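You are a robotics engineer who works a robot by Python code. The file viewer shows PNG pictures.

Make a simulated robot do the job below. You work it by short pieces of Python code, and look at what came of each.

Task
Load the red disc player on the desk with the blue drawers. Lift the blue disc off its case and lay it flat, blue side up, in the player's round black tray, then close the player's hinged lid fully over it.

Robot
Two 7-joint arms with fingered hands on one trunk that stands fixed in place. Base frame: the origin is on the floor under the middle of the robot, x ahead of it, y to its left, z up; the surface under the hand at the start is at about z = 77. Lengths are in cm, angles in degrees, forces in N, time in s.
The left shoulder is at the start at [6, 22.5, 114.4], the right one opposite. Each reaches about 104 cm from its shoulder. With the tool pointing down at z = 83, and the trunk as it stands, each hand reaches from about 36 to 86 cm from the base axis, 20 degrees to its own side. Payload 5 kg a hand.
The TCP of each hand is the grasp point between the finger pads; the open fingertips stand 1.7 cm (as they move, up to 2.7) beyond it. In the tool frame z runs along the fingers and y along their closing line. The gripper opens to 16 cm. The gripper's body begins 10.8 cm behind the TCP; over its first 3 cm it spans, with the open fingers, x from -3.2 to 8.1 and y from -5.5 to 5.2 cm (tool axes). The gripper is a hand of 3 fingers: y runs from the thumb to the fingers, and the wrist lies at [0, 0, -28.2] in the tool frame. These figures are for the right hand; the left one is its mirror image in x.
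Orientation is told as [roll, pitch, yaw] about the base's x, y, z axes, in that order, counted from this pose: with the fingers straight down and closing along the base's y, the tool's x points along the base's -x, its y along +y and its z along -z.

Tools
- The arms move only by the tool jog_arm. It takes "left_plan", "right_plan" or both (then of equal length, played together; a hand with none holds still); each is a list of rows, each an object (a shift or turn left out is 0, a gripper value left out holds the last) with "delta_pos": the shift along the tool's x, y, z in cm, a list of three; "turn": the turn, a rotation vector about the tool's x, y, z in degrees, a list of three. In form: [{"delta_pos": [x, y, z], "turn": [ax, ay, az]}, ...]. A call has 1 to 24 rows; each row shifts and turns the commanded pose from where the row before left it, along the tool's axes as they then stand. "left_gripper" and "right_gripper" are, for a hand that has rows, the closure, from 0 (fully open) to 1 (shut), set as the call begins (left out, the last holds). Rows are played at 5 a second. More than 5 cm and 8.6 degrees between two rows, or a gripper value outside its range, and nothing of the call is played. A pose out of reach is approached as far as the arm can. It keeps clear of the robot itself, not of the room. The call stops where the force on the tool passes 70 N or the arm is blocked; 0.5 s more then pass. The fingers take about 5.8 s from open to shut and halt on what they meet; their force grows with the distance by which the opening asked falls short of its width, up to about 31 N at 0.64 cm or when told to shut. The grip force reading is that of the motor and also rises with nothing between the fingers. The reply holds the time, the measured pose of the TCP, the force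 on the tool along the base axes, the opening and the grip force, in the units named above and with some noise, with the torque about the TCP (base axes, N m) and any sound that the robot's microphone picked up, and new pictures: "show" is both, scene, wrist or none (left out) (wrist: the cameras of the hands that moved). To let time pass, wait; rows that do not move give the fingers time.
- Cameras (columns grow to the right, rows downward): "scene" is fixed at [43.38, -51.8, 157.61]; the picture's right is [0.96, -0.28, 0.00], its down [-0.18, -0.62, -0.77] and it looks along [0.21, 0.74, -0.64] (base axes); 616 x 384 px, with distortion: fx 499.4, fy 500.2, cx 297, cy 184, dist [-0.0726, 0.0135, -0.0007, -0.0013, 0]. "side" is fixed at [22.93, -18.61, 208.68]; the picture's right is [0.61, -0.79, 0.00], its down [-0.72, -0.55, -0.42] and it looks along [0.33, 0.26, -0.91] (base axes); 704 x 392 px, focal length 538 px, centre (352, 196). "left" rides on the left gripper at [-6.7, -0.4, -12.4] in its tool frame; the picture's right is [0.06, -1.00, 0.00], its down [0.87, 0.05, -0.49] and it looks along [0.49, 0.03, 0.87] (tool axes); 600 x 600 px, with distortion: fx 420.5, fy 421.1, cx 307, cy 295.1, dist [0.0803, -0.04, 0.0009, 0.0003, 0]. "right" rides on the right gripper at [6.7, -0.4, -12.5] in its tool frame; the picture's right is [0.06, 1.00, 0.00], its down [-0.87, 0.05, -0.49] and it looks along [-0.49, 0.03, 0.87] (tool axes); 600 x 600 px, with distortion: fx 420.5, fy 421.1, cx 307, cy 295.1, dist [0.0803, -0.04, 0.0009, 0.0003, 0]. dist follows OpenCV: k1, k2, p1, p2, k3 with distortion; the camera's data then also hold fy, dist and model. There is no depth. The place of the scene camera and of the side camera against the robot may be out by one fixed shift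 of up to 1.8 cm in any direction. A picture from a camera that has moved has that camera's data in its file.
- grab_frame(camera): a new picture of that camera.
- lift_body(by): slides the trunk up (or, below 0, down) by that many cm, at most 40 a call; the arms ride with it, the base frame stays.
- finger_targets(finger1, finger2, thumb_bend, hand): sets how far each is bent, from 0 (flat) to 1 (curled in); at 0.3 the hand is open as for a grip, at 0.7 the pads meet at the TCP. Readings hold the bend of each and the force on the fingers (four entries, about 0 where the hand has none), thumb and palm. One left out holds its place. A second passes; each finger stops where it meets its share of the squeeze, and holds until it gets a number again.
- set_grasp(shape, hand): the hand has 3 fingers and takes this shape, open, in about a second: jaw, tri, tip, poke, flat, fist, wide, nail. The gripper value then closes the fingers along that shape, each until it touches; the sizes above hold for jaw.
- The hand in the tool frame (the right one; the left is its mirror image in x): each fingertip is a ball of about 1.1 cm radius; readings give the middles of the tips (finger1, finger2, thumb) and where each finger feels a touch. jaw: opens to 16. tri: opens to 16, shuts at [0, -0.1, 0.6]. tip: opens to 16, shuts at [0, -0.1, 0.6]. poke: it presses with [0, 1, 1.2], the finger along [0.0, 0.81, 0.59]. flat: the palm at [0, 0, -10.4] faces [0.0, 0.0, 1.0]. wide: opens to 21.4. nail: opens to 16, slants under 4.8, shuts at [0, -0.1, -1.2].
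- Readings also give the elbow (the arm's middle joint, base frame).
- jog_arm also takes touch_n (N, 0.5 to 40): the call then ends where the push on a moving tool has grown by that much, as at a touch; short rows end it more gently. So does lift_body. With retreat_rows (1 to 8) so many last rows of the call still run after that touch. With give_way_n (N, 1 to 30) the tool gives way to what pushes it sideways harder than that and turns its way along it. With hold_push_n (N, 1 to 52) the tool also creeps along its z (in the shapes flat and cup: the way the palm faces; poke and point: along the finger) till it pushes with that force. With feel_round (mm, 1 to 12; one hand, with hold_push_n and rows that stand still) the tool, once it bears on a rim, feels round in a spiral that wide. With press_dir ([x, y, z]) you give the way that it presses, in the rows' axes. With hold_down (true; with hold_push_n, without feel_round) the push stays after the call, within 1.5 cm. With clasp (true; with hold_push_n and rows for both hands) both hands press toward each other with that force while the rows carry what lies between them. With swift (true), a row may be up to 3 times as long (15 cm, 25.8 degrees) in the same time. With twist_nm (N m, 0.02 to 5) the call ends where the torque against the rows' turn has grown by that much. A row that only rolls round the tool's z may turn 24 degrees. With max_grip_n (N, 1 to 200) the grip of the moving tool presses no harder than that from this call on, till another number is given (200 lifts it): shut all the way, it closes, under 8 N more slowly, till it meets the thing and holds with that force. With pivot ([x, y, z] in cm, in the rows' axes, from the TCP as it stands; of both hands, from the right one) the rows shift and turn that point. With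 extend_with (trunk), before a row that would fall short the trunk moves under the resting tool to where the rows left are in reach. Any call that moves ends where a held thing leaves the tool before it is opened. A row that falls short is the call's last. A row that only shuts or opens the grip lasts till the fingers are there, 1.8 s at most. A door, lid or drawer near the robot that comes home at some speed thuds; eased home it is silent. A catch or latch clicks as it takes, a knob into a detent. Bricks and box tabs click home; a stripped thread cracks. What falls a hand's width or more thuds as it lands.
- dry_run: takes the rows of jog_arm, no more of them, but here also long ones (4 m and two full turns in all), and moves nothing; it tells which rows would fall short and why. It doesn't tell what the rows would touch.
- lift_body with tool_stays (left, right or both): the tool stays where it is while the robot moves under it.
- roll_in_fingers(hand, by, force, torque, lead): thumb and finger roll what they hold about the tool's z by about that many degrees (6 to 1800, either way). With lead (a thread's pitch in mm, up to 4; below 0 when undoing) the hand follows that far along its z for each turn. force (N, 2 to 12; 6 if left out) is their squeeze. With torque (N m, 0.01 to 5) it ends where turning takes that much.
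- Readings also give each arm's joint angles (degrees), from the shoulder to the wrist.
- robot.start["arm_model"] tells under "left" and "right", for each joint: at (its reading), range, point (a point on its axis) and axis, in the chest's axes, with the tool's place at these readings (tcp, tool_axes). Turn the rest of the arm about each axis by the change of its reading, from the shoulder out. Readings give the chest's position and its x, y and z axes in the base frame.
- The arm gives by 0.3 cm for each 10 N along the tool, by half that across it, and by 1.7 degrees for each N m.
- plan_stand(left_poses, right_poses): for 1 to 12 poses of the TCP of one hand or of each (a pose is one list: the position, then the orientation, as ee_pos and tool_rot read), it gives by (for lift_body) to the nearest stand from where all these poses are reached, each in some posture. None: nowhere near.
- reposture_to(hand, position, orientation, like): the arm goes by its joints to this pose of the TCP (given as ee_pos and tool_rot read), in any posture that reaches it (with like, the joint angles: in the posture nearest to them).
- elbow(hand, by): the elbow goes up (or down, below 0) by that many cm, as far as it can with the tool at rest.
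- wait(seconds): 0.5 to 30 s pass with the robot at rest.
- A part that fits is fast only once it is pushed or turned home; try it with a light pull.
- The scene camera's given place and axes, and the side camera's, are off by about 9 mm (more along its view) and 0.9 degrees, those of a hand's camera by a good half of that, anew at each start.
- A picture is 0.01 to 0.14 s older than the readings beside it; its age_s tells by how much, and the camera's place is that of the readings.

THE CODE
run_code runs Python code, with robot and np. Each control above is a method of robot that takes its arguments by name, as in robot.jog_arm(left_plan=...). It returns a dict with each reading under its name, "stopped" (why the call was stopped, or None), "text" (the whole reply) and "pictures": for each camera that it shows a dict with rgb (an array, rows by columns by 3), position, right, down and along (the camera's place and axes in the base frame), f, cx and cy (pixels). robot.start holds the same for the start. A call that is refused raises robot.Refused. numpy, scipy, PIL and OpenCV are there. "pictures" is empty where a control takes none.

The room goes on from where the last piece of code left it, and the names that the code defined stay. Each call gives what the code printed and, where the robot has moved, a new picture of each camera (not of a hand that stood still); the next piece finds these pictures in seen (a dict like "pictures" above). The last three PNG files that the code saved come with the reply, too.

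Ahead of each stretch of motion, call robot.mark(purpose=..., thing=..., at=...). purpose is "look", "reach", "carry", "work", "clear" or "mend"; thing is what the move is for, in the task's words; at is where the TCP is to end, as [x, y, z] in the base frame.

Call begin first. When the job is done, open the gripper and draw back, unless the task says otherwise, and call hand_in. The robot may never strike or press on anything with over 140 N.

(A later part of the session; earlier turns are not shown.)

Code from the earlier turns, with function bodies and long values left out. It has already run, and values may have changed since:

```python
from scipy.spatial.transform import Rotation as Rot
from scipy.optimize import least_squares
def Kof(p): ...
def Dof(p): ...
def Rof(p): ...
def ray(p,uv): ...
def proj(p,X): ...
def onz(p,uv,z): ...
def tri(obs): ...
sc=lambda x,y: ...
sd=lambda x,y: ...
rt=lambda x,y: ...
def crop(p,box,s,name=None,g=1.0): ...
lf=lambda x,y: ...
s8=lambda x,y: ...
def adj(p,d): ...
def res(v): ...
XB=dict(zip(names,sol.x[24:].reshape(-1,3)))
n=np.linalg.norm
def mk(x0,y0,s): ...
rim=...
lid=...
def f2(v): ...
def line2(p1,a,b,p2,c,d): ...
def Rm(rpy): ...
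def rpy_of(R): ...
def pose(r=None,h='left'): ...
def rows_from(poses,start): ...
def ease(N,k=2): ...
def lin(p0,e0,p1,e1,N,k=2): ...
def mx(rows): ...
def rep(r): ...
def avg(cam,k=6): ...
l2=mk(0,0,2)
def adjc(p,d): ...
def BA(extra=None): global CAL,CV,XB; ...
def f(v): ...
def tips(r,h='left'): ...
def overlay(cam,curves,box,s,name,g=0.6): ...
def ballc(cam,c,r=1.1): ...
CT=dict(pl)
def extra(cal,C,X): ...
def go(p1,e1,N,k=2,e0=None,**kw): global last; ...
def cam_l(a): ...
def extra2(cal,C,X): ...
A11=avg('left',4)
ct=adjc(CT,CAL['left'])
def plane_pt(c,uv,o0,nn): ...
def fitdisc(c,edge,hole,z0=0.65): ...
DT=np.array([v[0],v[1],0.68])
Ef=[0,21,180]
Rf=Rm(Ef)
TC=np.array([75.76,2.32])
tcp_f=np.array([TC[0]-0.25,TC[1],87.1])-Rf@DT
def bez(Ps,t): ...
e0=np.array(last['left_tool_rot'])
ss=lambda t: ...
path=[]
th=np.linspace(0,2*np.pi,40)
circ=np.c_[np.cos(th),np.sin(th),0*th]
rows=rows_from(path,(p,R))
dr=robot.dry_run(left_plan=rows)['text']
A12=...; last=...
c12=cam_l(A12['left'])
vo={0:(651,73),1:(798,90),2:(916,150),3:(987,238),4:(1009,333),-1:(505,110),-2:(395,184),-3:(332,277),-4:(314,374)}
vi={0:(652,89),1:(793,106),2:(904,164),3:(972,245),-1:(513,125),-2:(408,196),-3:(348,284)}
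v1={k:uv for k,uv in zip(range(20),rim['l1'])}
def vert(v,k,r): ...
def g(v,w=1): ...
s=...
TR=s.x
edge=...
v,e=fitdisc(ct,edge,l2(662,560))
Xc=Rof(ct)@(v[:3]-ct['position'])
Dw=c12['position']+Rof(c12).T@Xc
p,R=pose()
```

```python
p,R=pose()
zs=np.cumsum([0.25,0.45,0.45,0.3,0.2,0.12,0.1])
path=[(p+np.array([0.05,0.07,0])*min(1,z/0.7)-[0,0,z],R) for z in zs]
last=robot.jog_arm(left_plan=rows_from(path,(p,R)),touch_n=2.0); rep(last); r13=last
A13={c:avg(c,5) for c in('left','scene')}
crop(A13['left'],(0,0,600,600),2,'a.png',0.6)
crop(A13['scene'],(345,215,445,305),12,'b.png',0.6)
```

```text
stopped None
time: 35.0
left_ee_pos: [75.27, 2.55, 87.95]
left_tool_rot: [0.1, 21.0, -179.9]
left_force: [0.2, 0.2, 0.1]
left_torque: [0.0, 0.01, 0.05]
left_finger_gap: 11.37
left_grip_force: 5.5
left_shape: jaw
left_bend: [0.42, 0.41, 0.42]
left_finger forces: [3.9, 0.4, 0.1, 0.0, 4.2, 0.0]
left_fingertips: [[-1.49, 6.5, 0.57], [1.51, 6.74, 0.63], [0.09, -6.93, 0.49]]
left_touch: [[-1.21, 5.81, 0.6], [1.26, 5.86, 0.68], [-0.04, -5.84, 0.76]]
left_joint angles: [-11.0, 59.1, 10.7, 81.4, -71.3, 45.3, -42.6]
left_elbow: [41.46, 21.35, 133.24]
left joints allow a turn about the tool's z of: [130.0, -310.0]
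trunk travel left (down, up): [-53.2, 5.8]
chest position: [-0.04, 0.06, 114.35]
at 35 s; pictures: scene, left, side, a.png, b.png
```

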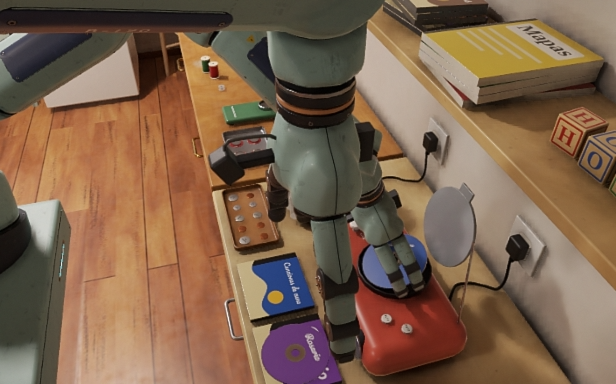

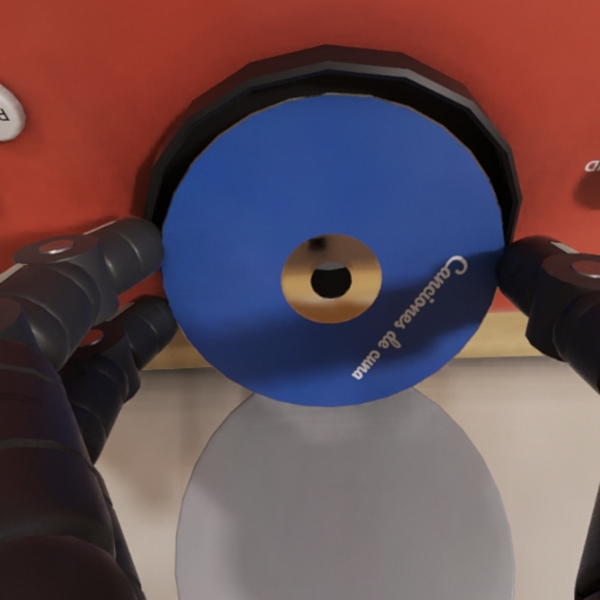

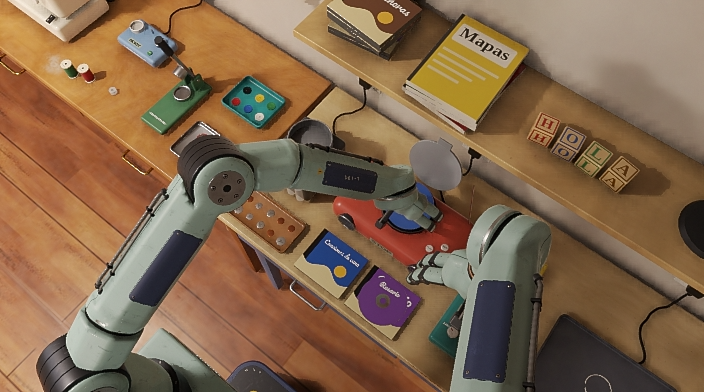

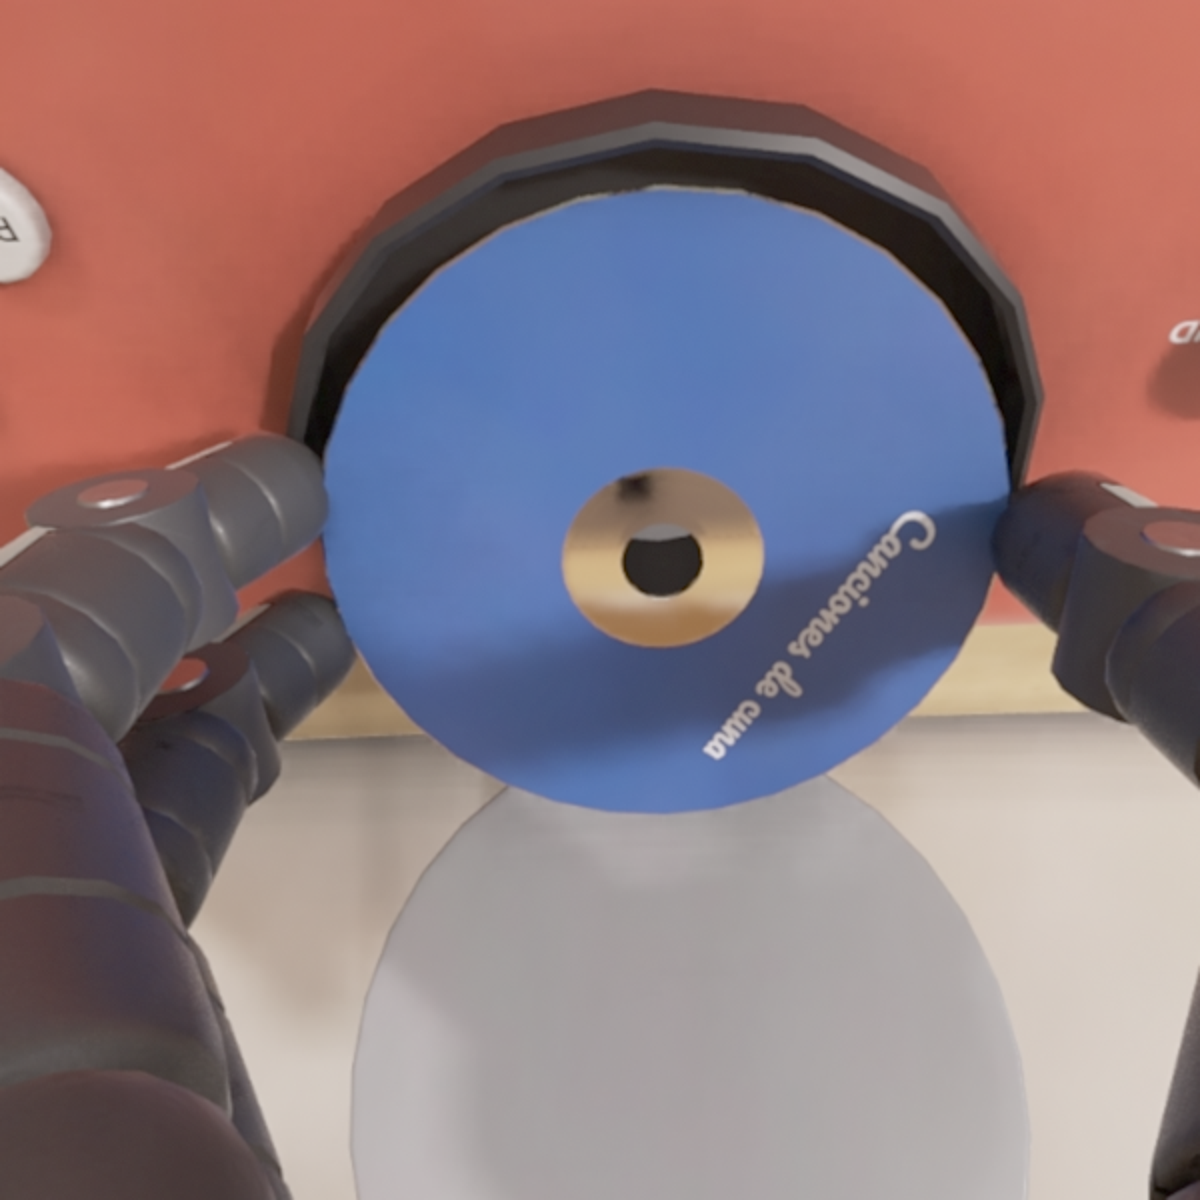

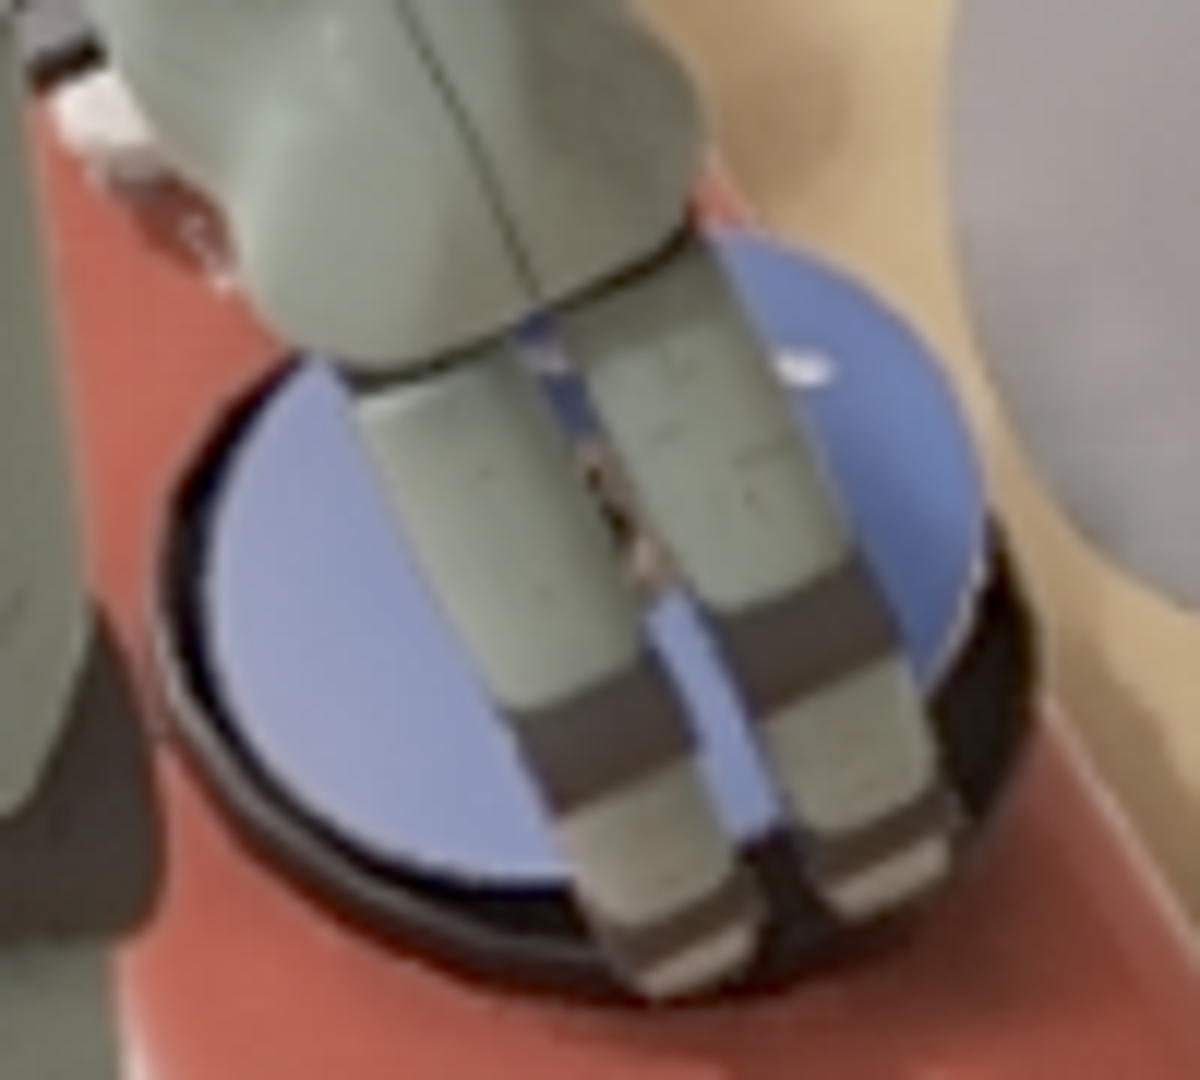

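```python
c13=cam_l(A13['left'])
vo13={0:(655,122),1:(817,140),2:(946,205),3:(1022,298),4:(1044,400),-1:(495,162),-2:(373,241),-3:(306,339)}
def g13(v):
    r=[]
    for k,uv in vo13.items(): r+=list(proj(c13,vert([v[0],v[1],v[2],0,v[3]],k,6.84))[0]-l2(*uv))
    return r
s=least_squares(g13,[75.8,2.3,85.5,0]); print(s.x,np.std(s.fun))
Dw=c13['position']+Rof(c13).T@Xc; print(Dw,Dw-s.x[:3])
print('platform far edge',onz(c13,l2(662,541),s.x[2]-0.6))
print('player top z', [(z,n(onz(c13,l2(653,89),s.x[2]-z)[:2]-s.x[:2])) for z in (1.0,1.2,1.4)])
```

```text
[75.93  2.47 85.82 -0.25] 0.552926568480949
[75.73  2.45 87.36] [-0.2  -0.02  1.54]
platform far edge [77.5   2.53 85.22]
player top z [(1.0, np.float64(6.8893245092429)), (1.2, np.float64(6.817834134203087)), (1.4, np.float64(6.746353024657815))]
at 35 s; pictures: none, as the robot has not moved
```

```python
robot.mark(purpose='clear',thing='blue disc',at=[75.25,2.5,88.0])
last=robot.jog_arm(left_plan=[{'delta_pos':[0,0,0]}],left_gripper=0.17); rep(last); r14=last
A14={c:avg(c,5) for c in('left','scene')}
crop(A14['left'],(0,0,600,600),2,'a.png',0.6)
crop(A14['scene'],(345,215,445,305),12,'b.png',0.6)
```

```text
stopped None
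time: 36.5
left_ee_pos: [75.27, 2.56, 87.98]
left_tool_rot: [0.1, 21.1, -180.0]
left_force: [-0.4, 0.2, 0.4]
left_mean force: [-0.05, -0.07, -0.18]
left_torque: [0.0, 0.0, 0.02]
left_finger_gap: 13.42
left_grip_force: 0.1
left_shape: jaw
left_bend: [0.37, 0.37, 0.37]
left_finger forces: [0.0, 0.0, 0.1, 0.0, 0.0, 0.0]
left_fingertips: [[-1.49, 7.63, 0.67], [1.45, 7.69, 0.76], [0.0, -7.87, 0.47]]
left_joint angles: [-11.0, 59.1, 10.7, 81.4, -71.3, 45.4, -42.6]
left_elbow: [41.46, 21.35, 133.24]
left joints allow a turn about the tool's z of: [130.0, -310.0]
trunk travel left (down, up): [-53.2, 5.8]
chest position: [-0.05, 0.06, 114.35]
at 36 s; pictures: scene, left, side, a.png, b.png
```

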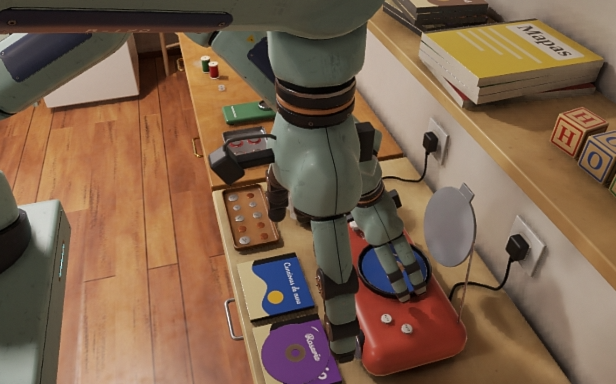

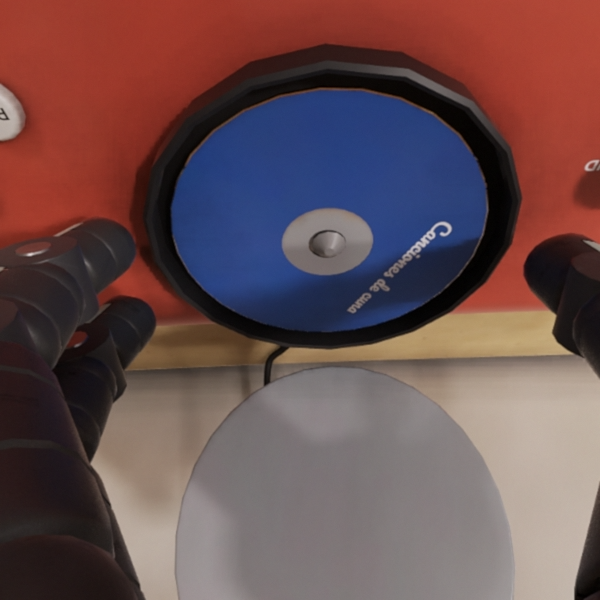

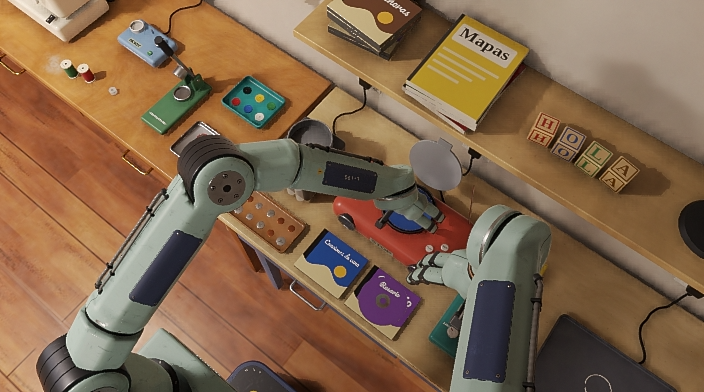

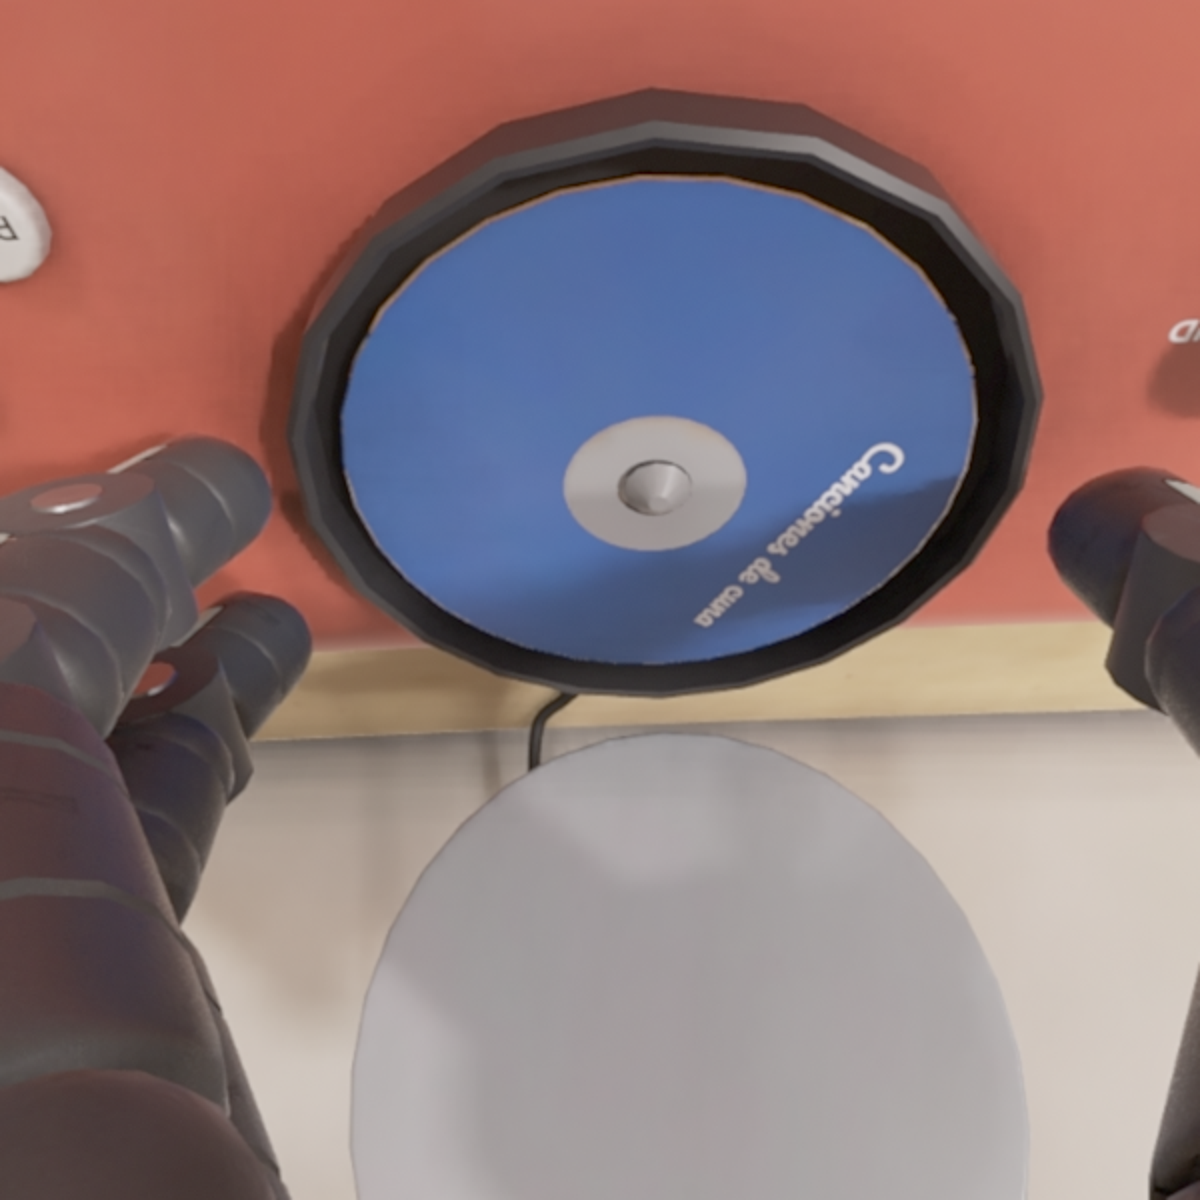

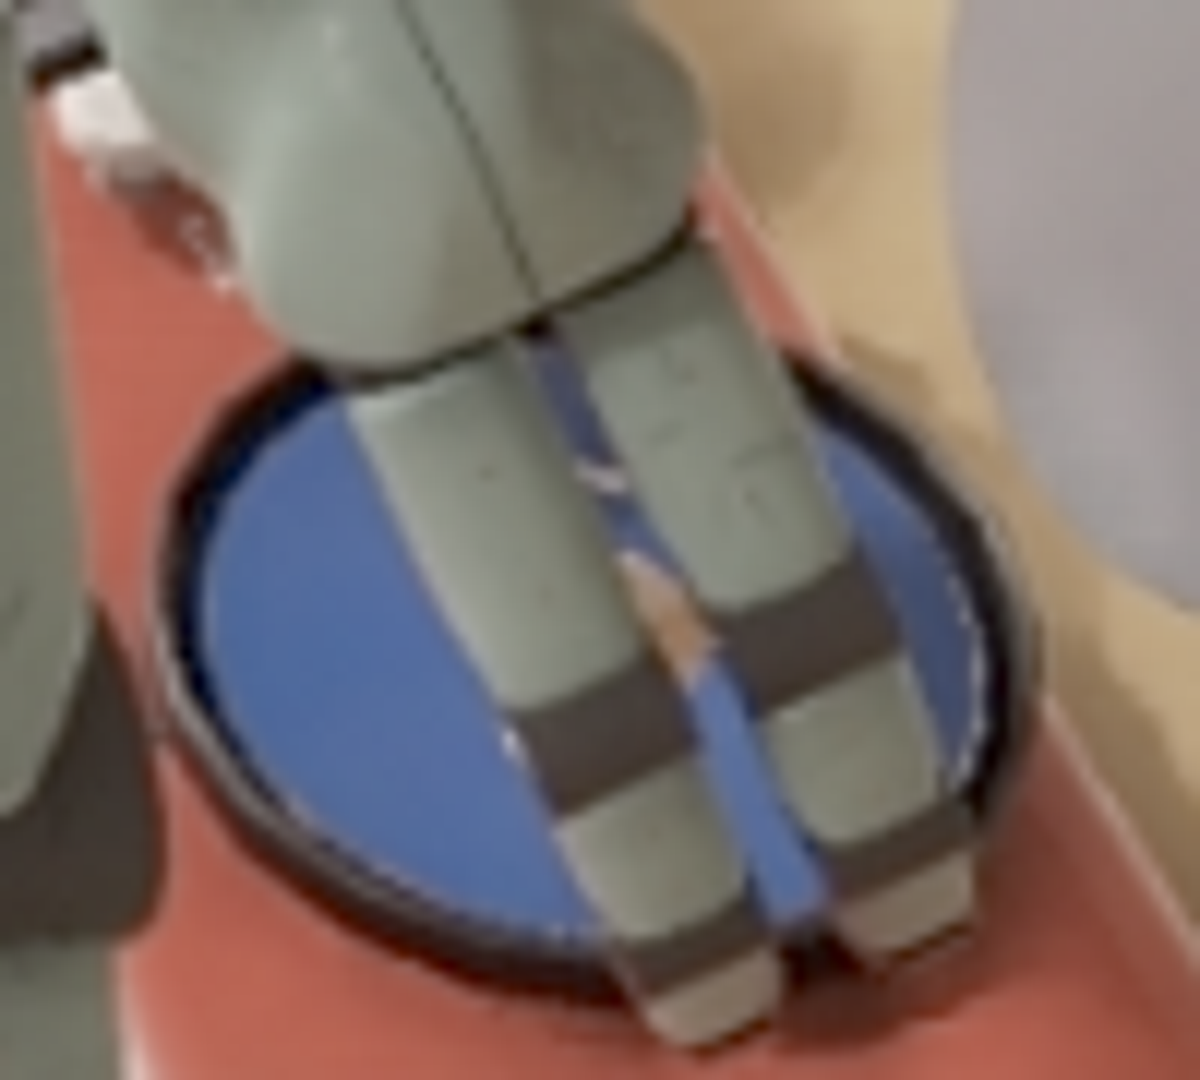

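```python
c14=cam_l(A14['left'])
edge=[l2(*q) for q in [(660,180),(800,200),(930,285),(973,400),(950,525),(860,612),(750,654),(650,664),(520,648),(410,582),(350,490),(345,400),(400,297),(530,206)]]
def f4(v):
    nn=np.array([v[3],v[4],1.]);nn/=n(nn)
    return [n(plane_pt(c14,uv,v[:3],nn)-v[:3])-5.98 for uv in edge]+list((proj(c14,v[:3])[0]-l2(655,487))*0.04)
s=least_squares(f4,[75.9,2.4,85.3,0,0]); print('disc',s.x[:3],'tilt deg',np.degrees(s.x[3:]),np.std(s.fun))
CV['l12']=c12; CV['l14']=c14
lid['l14']=[l2(*q) for q in [(670,733),(820,772),(940,875),(1010,1010),(1029,1140),(520,776),(410,893),(360,1040),(351,1140)]]
lid['l12']=[l2(*q) for q in [(880,757),(965,880),(999,1040),(972,1190),(455,775),(390,890),(370,1020),(405,1190)]]
def f2(v):
    a=np.radians(v[3]); nn=np.array([np.cos(a),0,-np.sin(a)]); r=[]
    for c in lid:
        for uv in lid[c]: r.append(n(plane_pt(CV[c],uv,v[:3],nn)-v[:3])-v[4])
    return r
s2=least_squares(f2,[85,2.3,93,15,7]); print('lid',s2.x,np.std(s2.fun))
for nm,uv,x in [('dip .7',l2(297,472),-2.7),('pip .7',l2(55,612),-2.85),('dip .28',l2(112,492),-2.7),('dip .17',l2(65,497),-2.7),('thumb dip .7',l2(980,542),-1.3),('thumb dip .28',l2(1183,537),-1.3)]:
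    print(nm,plane_pt(ct,uv,np.array([x,0,0]),np.array([1.,0,0])))
```

```text
disc [75.96  2.43 85.4 ] tilt deg [ 0.22 -1.37] 0.06757062210234774
lid [85.03  2.38 93.21 16.03  7.07] 0.12446430234532592
dip .7 [-2.7   4.95 -1.66]
pip .7 [-2.85  5.85 -5.67]
dip .28 [-2.7   7.25 -2.1 ]
dip .17 [-2.7   7.81 -2.2 ]
thumb dip .7 [-1.3  -4.41 -2.1 ]
thumb dip .28 [-1.3  -6.95 -2.26]
at 36 s; pictures: none, as the robot has not moved
```

```python
H=np.array([83.1,2.3,85.85])
def Rl(lean,yaw): return Rot.from_euler('y',-lean,degrees=True).as_matrix()@Rm([0,0,yaw])
def hand_pts(cl):
    ty=9.1-8.05*cl; sl=np.radians(48*cl-0.5); out=[]
    def seg(a,b,r,tag,k=6):
        for t in np.linspace(0,1,k): out.append((np.array(a)*(1-t)+np.array(b)*t,r,tag))
    for x in(-1.5,1.5):
        tip=np.array([x,ty,.62]); dip=tip+2.8*np.array([0,np.sin(sl),-np.cos(sl)]); s2_=sl-np.radians(21); pip=dip+4.1*np.array([0,np.sin(s2_),-np.cos(s2_)])
        seg(tip,dip,1.15,'f');seg(dip,pip,1.35,'f');seg(pip,[x,4,-11],1.5,'f')
    seg([0,-ty-.15,.5],[0,-ty-.15-1.1*cl,-2.2],1.3,'t');seg([0,-ty-.15-1.1*cl,-2.2],[0,-ty*.5-3,-6],1.5,'t');seg([0,-ty*.5-3,-6],[0,-4,-11],1.6,'t')
    seg([0,-2,-14],[0,2,-14],3.8,'b');seg([0,0,-17],[0,0,-24],4.8,'b');out.append((np.array([0,0,-28.2]),7.5,'b'));out.append((np.array([-7.2,-.4,-13.5]),2.8,'b'))
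    return np.array([o[0] for o in out]),np.array([o[1] for o in out]),np.array([o[2] for o in out])
def boxd(X,lo,hi): return n(np.maximum(0,np.maximum(np.array(lo)-X,X-np.array(hi))),axis=1)
def lidd(X,a):
    a=np.radians(a);u=np.array([-np.cos(a),0,np.sin(a)]);nb=np.array([np.sin(a),0,np.cos(a)])
    L=np.c_[(X-H)@u,X[:,1]-H[1],(X-H)@nb]
    dz=np.maximum(0,np.abs(L[:,2])-.15)
    return np.minimum(np.hypot(np.maximum(0,np.hypot(L[:,0]-7.5,L[:,1])-7.05),dz),boxd(L,[14,-1.7,-.15],[16.4,1.7,.15]))
def clear(q,Q,cl,a=106):
    Pt,r,tag=hand_pts(cl);X=q+Pt@Q.T
    ld=lidd(X,a)-r
    ant=min((n(X-(XB['ant_base']*(1-t)+XB['ant_top']*t),axis=1)-r).min() for t in np.linspace(0,1,12))
    return np.array([ld[tag=='f'].min(),ld[tag=='t'].min(),ld[tag=='b'].min(),(boxd(X,[64.3,-15,77],[83,20,85.7])-r).min(),(boxd(X,[77.3,-60,119.5],[99,38,127])-r).min(),ant])
CL=0.52; FT=np.array([0,9.1-8.05*CL,.62])
def Fpos(b,r=14.3): b=np.radians(b); return H+r*np.array([-np.cos(b),0,np.sin(b)])
Rh=Rl(45,270); hook=Fpos(117.5,14.5)-Rh@FT; print('hook tcp',hook,Fpos(117.5,14.5))
p,R=pose()
pathA=[]
for i,t in enumerate(ease(24,3)):
    Q=Rl(21+24*ss(t/0.7),180+90*ss(t/0.78))
    q=bez([p,p+[-1.5,0,9],hook+[-9,0,10],hook+[-0.5,0,7],hook],t); pathA.append((q,Q))
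    cl=min(CL,0.17+(i+1)*0.2/5.8)
    print(i,q,clear(q,Q,cl))
rowsA=rows_from(pathA,(p,R)); print(mx(rowsA)); print(robot.dry_run(left_plan=rowsA)['text'])
def arcpose(b):
    lean=np.interp(b,[5,117.5],[8,45]); Q=Rl(lean,270)
    return Fpos(b,np.interp(b,[5,117.5],[13.7,14.5]))-Q@FT,Q
for b in np.linspace(117.5,5.5,15):
    q,Q=arcpose(b); a=next((a for a in np.arange(min(106,b),-3,-.25) if clear(q,Q,CL,a)[0]>0),-3)
    print(round(b,1),a,q,clear(q,Q,CL,a),'thumb r',n(q+Q@[0,-5.05,.5]-H).round(1))
```

```text
hook tcp [85.88  2.3  95.68] [89.8   2.3  98.71]
0 [75.2   2.56 88.41] [ 6.01  7.47 12.77  0.44  5.61  6.41]
1 [75.09  2.56 89.26] [ 6.02  7.54 13.13  1.32  5.51  6.5 ]
2 [74.98  2.55 90.53] [ 6.1   7.83 13.64  2.64  5.54  6.48]
3 [74.95  2.54 92.17] [ 6.22  8.41 14.25  4.42  5.87  6.29]
4 [75.04  2.53 93.73] [ 6.21  9.06 14.77  5.79  6.42  5.99]
5 [75.26  2.51 95.2 ] [ 6.05  9.65 15.22  6.96  7.07  5.67]
6 [75.59  2.49 96.55] [ 5.81 10.07 15.62  7.98  7.69  5.47]
7 [76.03  2.47 97.77] [ 5.5  10.28 15.95  8.83  7.47  5.73]
8 [76.57  2.44 98.84] [ 5.17 10.25 16.19  9.54  7.18  5.46]
9 [77.2   2.42 99.74] [ 4.84  9.99 16.31 10.13  6.55  5.7 ]
10 [ 77.91   2.4  100.47] [ 4.34  9.61 16.29 10.5   5.9   6.06]
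11 [ 78.69   2.38 101.02] [ 3.86  9.07 16.12 10.71  5.34  6.6 ]
12 [ 79.52   2.36 101.38] [ 3.46  8.38 15.78 10.8   4.86  7.34]
13 [ 80.38   2.35 101.55] [ 3.04  7.56 15.29 10.78  4.46  8.1 ]
14 [ 81.25   2.33 101.52] [ 2.52  6.68 14.65 10.64  4.17  8.8 ]
15 [ 82.12   2.32 101.31] [ 1.87  5.76 13.85 10.38  4.    9.38]
16 [ 82.96   2.32 100.9 ] [ 1.2   4.85 12.95  9.97  4.02  9.81]
17 [ 83.75   2.31 100.31] [ 0.55  3.93 11.97  9.38  4.21  9.62]
18 [84.45  2.3  99.55] [ 0.03  3.04 10.94  8.61  4.27  8.63]
19 [85.05  2.3  98.62] [0.02 2.21 9.9  7.69 4.49 7.61]
20 [85.51  2.3  97.54] [0.07 1.47 8.89 6.61 4.4  6.61]
21 [85.75  2.3  96.64] [-0.18  0.99  8.2   5.71  4.35  5.91]
22 [85.85  2.3  96.01] [-0.5   0.72  7.79  5.07  4.43  5.49]
23 [85.88  2.3  95.68] [-0.72  0.6   7.6   4.74  4.5   5.3 ]
(np.float64(1.6411481525394076), np.float64(8.576741548573553))
every row is in reach
left fingertips at the last pose, as now bent (base frame): [[91.8, 0.8, 100.7], [91.8, 3.8, 100.7], [80.6, 2.3, 89.8]]
117.5 101.5 [85.88  2.3  95.68] [0.03 0.16 6.36 4.74 4.5  5.3 ] thumb r 5.9
109.5 97.25 [83.87  2.3  96.61] [0.05 2.04 7.2  5.83 5.1  7.19] thumb r 7.5
101.5 92.25 [81.79  2.3  97.28] [0.02 3.73 7.82 6.66 5.95 8.75] thumb r 9.2
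93.5 86.25 [79.68  2.3  97.68] [0.01 5.14 8.18 7.23 6.47 8.38] thumb r 11.0
85.5 80.0 [77.58  2.3  97.81] [0.01 6.31 8.44 7.53 7.03 8.29] thumb r 12.8
77.5 72.25 [75.52  2.3  97.66] [0.   6.96 8.46 7.57 7.81 8.51] thumb r 14.5
69.5 64.0 [73.55  2.3  97.25] [0.06 7.16 8.53 7.35 8.85 9.  ] thumb r 16.1
61.5 56.0 [71.7  2.3 96.6] [ 0.05  7.08  8.71  6.89 10.04  9.72] thumb r 17.6
53.5 48.0 [70.    2.3  95.71] [ 0.05  6.69  8.93  6.2  11.24 10.62] thumb r 19.0
45.5 40.0 [68.49  2.3  94.62] [ 0.04  6.3   9.24  5.32 11.56 11.62] thumb r 20.2
37.5 32.0 [67.19  2.3  93.34] [ 0.04  5.98  9.62  4.51 11.64 12.54] thumb r 21.2
29.5 24.0 [66.13  2.3  91.92] [ 0.03  5.76 10.06  3.92 11.48 13.33] thumb r 22.1
21.5 16.0 [65.32  2.3  90.38] [ 0.02  5.65 10.54  3.54 11.1  13.98] thumb r 22.8
13.5 8.0 [64.78  2.3  88.75] [ 0.02  5.68 11.06  2.21 10.56 14.32] thumb r 23.2
5.5 0.0 [64.51  2.3  87.08] [ 0.01  5.83 11.58  0.31  9.89 14.45] thumb r 23.5
at 36 s; pictures: scene, side
```

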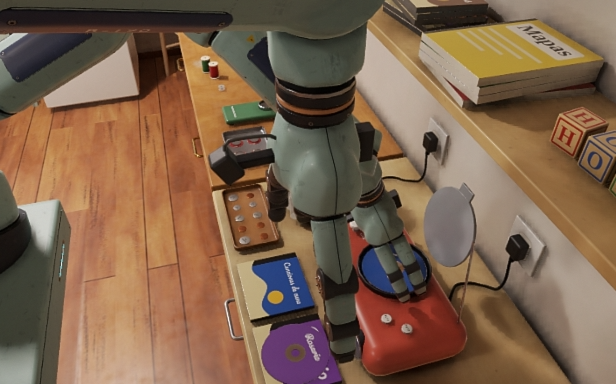

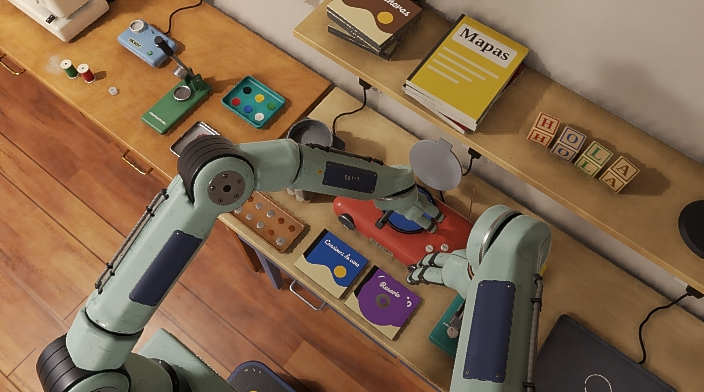

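```python
CL=0.46; FT=np.array([0,9.1-8.05*CL,.62])
hook=Fpos(116,15.8)-Rh@FT; print('hook tcp',hook,Fpos(116,15.8))
p,R=pose(); pathA=[]; cs=[]
for i,t in enumerate(ease(24,3)):
    Q=Rl(21+24*ss(t/0.7),180+90*ss(t/0.79))
    q=bez([p,p+[-1.5,0,8],hook+[-9,0,7],hook+[-0.5,0,5.5],hook],t); pathA.append((q,Q))
    cs.append(clear(q,Q,min(CL,0.17+(i+1)*0.2/5.8)))
cs=np.array(cs); print(cs[12:]); print(cs.min(0))
rowsA=rows_from(pathA,(p,R)); print(mx(rowsA))
dr=robot.dry_run(left_plan=rowsA)['text']; print(dr)
if dr.startswith('every row') and cs[:,0].min()>0.15 and cs[:,1].min()>1 and cs[:,4].min()>3.5:
    robot.mark(purpose='reach',thing="player's hinged lid",at=[float(x) for x in hook])
    last=robot.jog_arm(left_plan=rowsA,left_gripper=CL); rep(last); r15=last
    A15={c:avg(c,4) for c in('left','scene')}
    crop(A15['left'],(0,0,600,600),2,'a.png',0.6)
    crop(A15['scene'],(340,120,520,310),6,'b.png',0.6)
```

```text
hook tcp [85.77  2.3  96.67] [ 90.03   2.3  100.05]
[[ 2.87  8.41 15.29  9.52  5.69  6.93]
 [ 2.46  7.63 14.85  9.57  5.25  7.78]
 [ 2.04  6.79 14.27  9.54  4.87  8.6 ]
 [ 1.52  5.93 13.56  9.43  4.58  9.3 ]
 [ 1.07  5.07 12.77  9.21  4.44  9.86]
 [ 0.73  4.21 11.92  8.83  4.43  9.55]
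 [ 0.47  3.39 11.05  8.31  4.32  8.73]
 [ 0.45  2.63 10.16  7.64  4.35  7.88]
 [ 0.58  1.97  9.31  6.84  4.43  7.05]
 [ 0.51  1.55  8.72  6.15  4.29  6.45]
 [ 0.37  1.32  8.36  5.66  4.3   6.08]
 [ 0.2   1.22  8.2   5.4   4.33  5.91]]
[0.2  1.22 8.2  0.4  4.29 5.18]
(np.float64(1.4630905775059644), np.float64(8.471492080453366))
every row is in reach
left fingertips at the last pose, as now bent (base frame): [[91.8, 0.8, 101.7], [91.7, 3.8, 101.7], [80.5, 2.3, 90.8]]
stopped None
time: 41.5
left_ee_pos: [85.75, 2.19, 96.63]
left_tool_rot: [44.9, 0.0, -90.0]
left_force: [-1.0, 0.6, -0.2]
left_torque: [0.01, 0.0, 0.01]
left_finger_gap: 8.82
left_grip_force: 0.2
left_shape: jaw
left_bend: [0.48, 0.48, 0.48]
left_finger forces: [0.1, 0.0, 0.0, 0.0, 0.1, 0.0]
left_fingertips: [[-1.48, 5.45, 0.68], [1.53, 5.35, 0.69], [0.0, -5.63, 0.5]]
left_joint angles: [-22.3, 57.9, -6.7, 79.1, -88.8, 26.9, 78.6]
left_elbow: [39.57, 16.12, 136.16]
left joints allow a turn about the tool's z of: [250.0, -90.0]
trunk travel left (down, up): [-53.2, 5.8]
chest position: [-0.05, 0.06, 114.42]
at 42 s; pictures: scene, left, side, a.png, b.png
```

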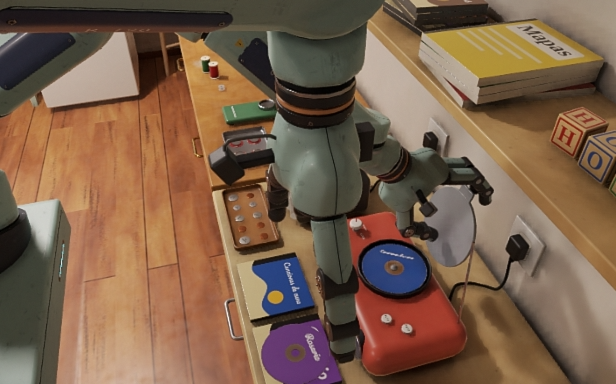

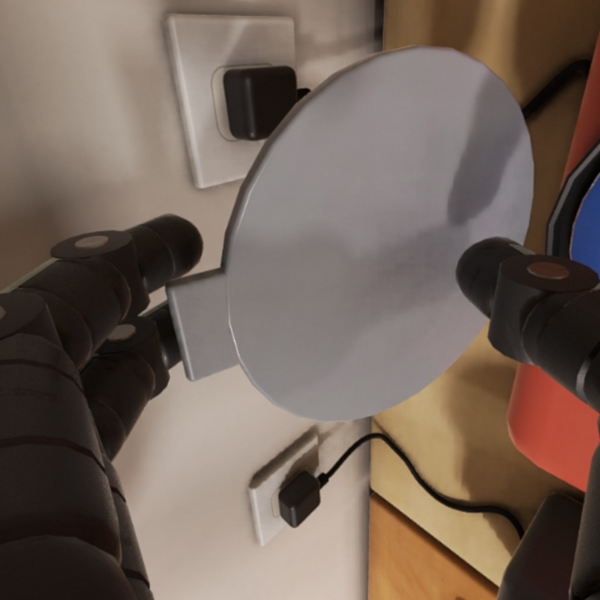

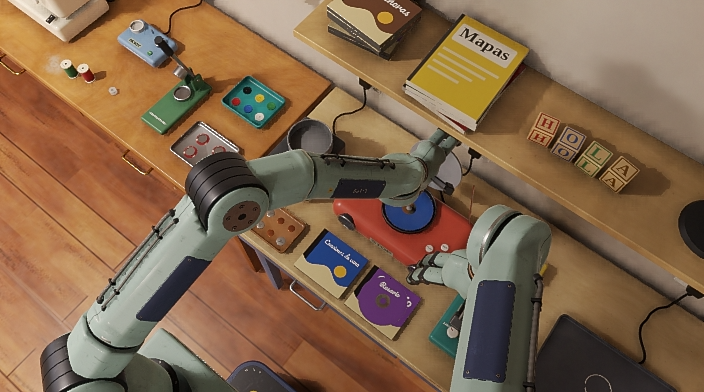

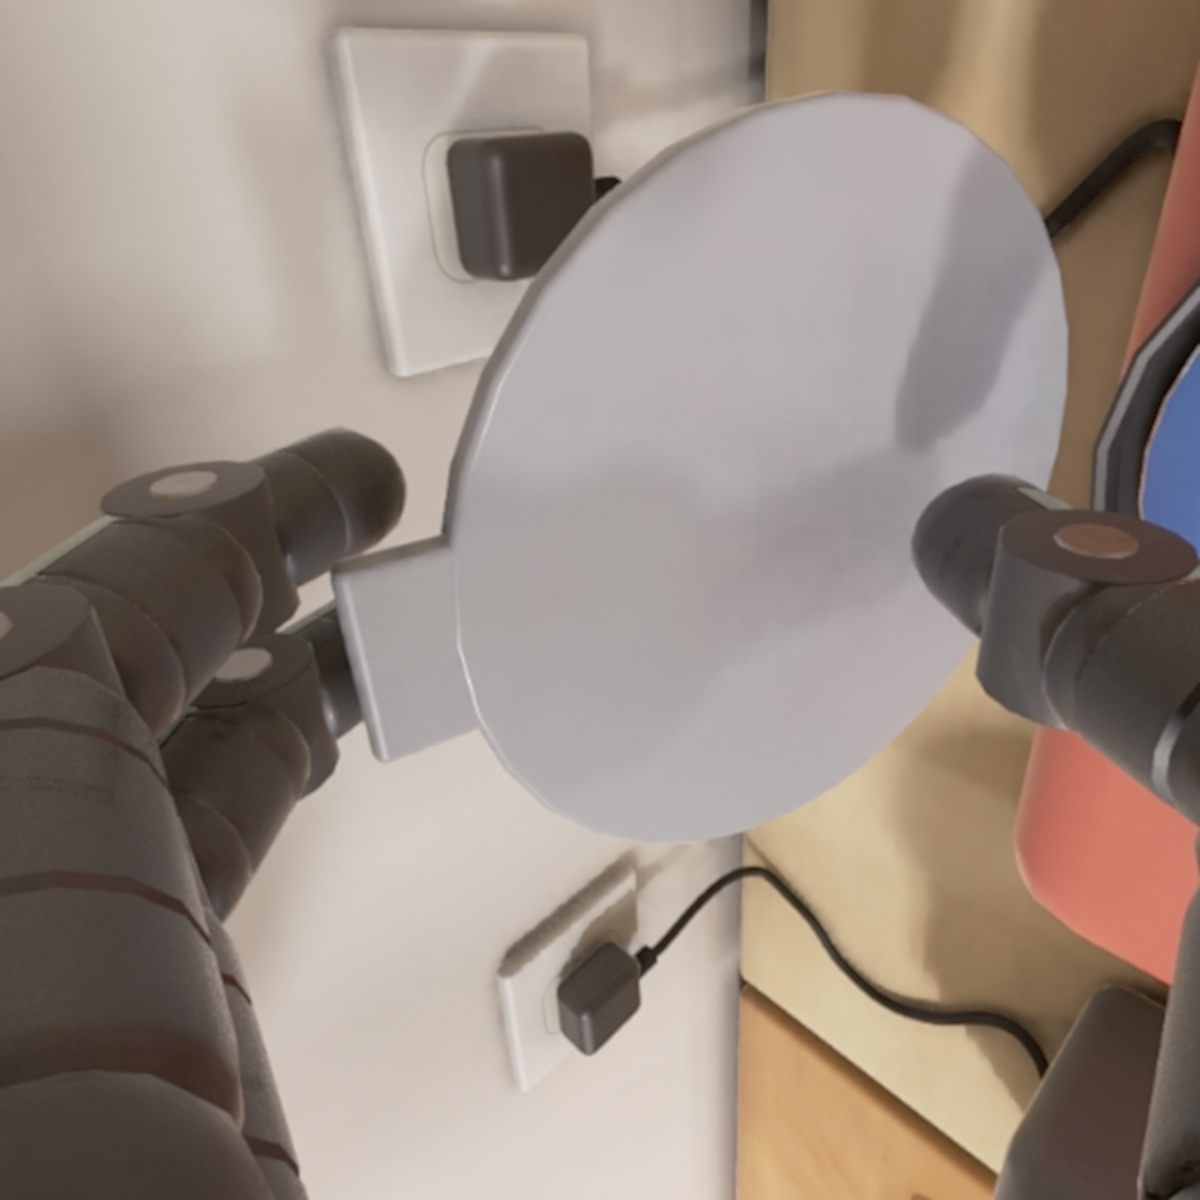

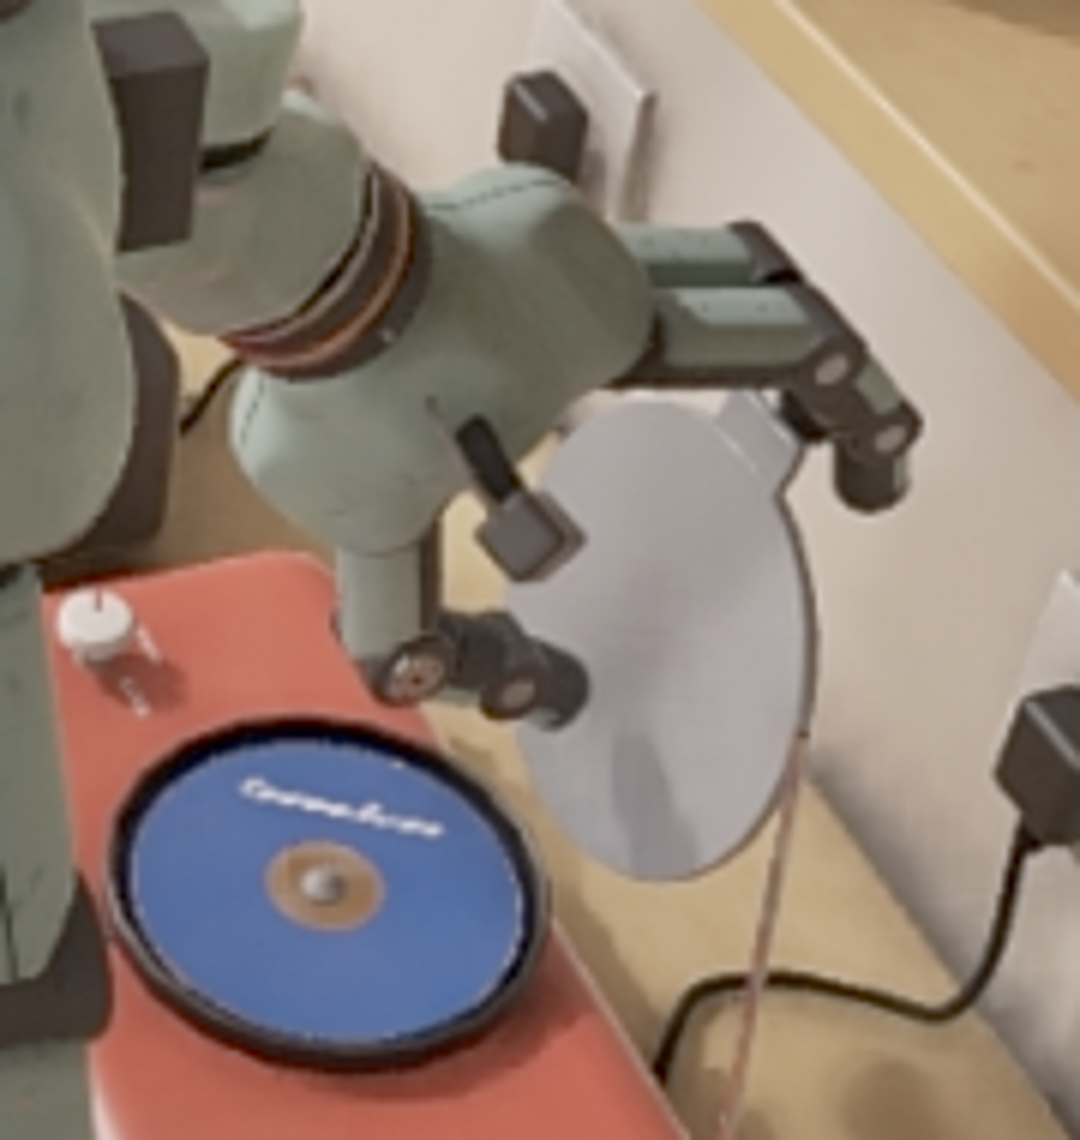

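```python
def arcpose(b):
    lean=np.interp(b,[5,116],[6,45]); Q=Rl(lean,270)
    return Fpos(b,np.interp(b,[5,60,90,116],[13.7,14.0,14.6,15.8]))-Q@FT,Q
for b in np.linspace(116,5.5,15):
    q,Q=arcpose(b); a=next((a for a in np.arange(min(106,b),-3,-.25) if clear(q,Q,CL,a)[0]>0),-3)
    print(round(b,1),round(a,1),q,clear(q,Q,CL,a),'thumb r',n(q+Q@[0,-5.55,.5]-H).round(1))
print(robot.dry_run(left_plan=rows_from([arcpose(b) for b in np.linspace(110,5,20)],pose()))['text'])
robot.mark(purpose='work',thing="player's hinged lid",at=[float(x) for x in arcpose(5.5)[0]])
path=[arcpose(116-(116-76)*t) for t in ease(12,1)]
last=robot.jog_arm(left_plan=rows_from(path,pose()),touch_n=8); rep(last); r16=last
A16={c:avg(c,4) for c in('left','scene')}
crop(A16['scene'],(340,120,520,310),6,'b.png',0.6)
```

```text
116.0 106.0 [85.77  2.3  96.67] [0.2  1.22 8.2  5.4  4.33 5.91] thumb r 6.6
108.1 100.0 [83.48  2.3  97.35] [0.05 3.17 8.63 6.26 5.33 7.89] thumb r 8.1
100.2 93.0 [81.21  2.3  97.73] [0.   4.81 8.7  6.82 6.02 8.8 ] thumb r 9.9
92.3 85.8 [79.    2.3  97.82] [0.02 6.18 8.66 7.1  6.75 8.41] thumb r 11.7
84.4 78.9 [76.87  2.3  97.77] [0.05 7.29 8.71 7.26 7.34 8.31] thumb r 13.5
76.5 71.3 [74.82  2.3  97.53] [0.01 7.95 8.66 7.23 8.21 8.61] thumb r 15.3
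68.6 63.1 [72.89  2.3  97.03] [0.06 8.13 8.64 6.96 9.28 9.12] thumb r 16.9
60.8 55.2 [71.12  2.3  96.31] [ 0.04  7.99  8.73  6.46 10.44  9.84] thumb r 18.4
52.9 47.4 [69.46  2.3  95.46] [ 0.04  7.57  8.95  5.85 11.28 10.73] thumb r 19.8
45.0 39.5 [67.97  2.3  94.42] [ 0.03  7.18  9.27  5.19 11.49 11.71] thumb r 21.1
37.1 31.6 [66.69  2.3  93.2 ] [ 0.03  6.87  9.67  4.75 11.48 12.61] thumb r 22.2
29.2 23.7 [65.64  2.3  91.84] [ 0.03  6.67 10.13  4.48 11.22 13.39] thumb r 23.1
21.3 15.8 [64.84  2.3  90.37] [ 0.02  6.59 10.63  4.01 10.75 14.02] thumb r 23.8
13.4 7.9 [64.3   2.3  88.81] [ 0.02  6.65 11.16  2.18 10.12 14.41] thumb r 24.3
5.5 0.0 [64.03  2.3  87.2 ] [ 0.01  6.83 11.69  0.31  9.35 14.52] thumb r 24.5
every row is in reach
left fingertips at the last pose, as now bent (base frame): [[69.5, 0.8, 87.1], [69.5, 3.8, 87.1], [58.5, 2.3, 86.2]]
stopped None
time: 46.4
left_ee_pos: [74.81, 2.33, 97.74]
left_tool_rot: [30.9, -0.3, -89.9]
left_force: [0.3, 0.3, -0.5]
left_torque: [0.0, 0.02, 0.01]
left_finger_gap: 8.82
left_grip_force: 0.0
left_shape: jaw
left_bend: [0.48, 0.48, 0.48]
left_finger forces: [0.2, 0.2, 0.0, 0.0, 0.1, 0.0]
left_fingertips: [[-1.57, 5.46, 0.58], [1.53, 5.35, 0.69], [0.0, -5.63, 0.5]]
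left_joint angles: [-20.1, 47.5, 2.0, 91.5, -73.1, 37.8, 58.8]
left_elbow: [36.09, 20.23, 140.94]
left joints allow a turn about the tool's z of: [230.0, -220.0]
trunk travel left (down, up): [-53.2, 5.8]
chest position: [-0.04, 0.05, 114.41]
at 46 s; pictures: scene, left, side, b.png
```

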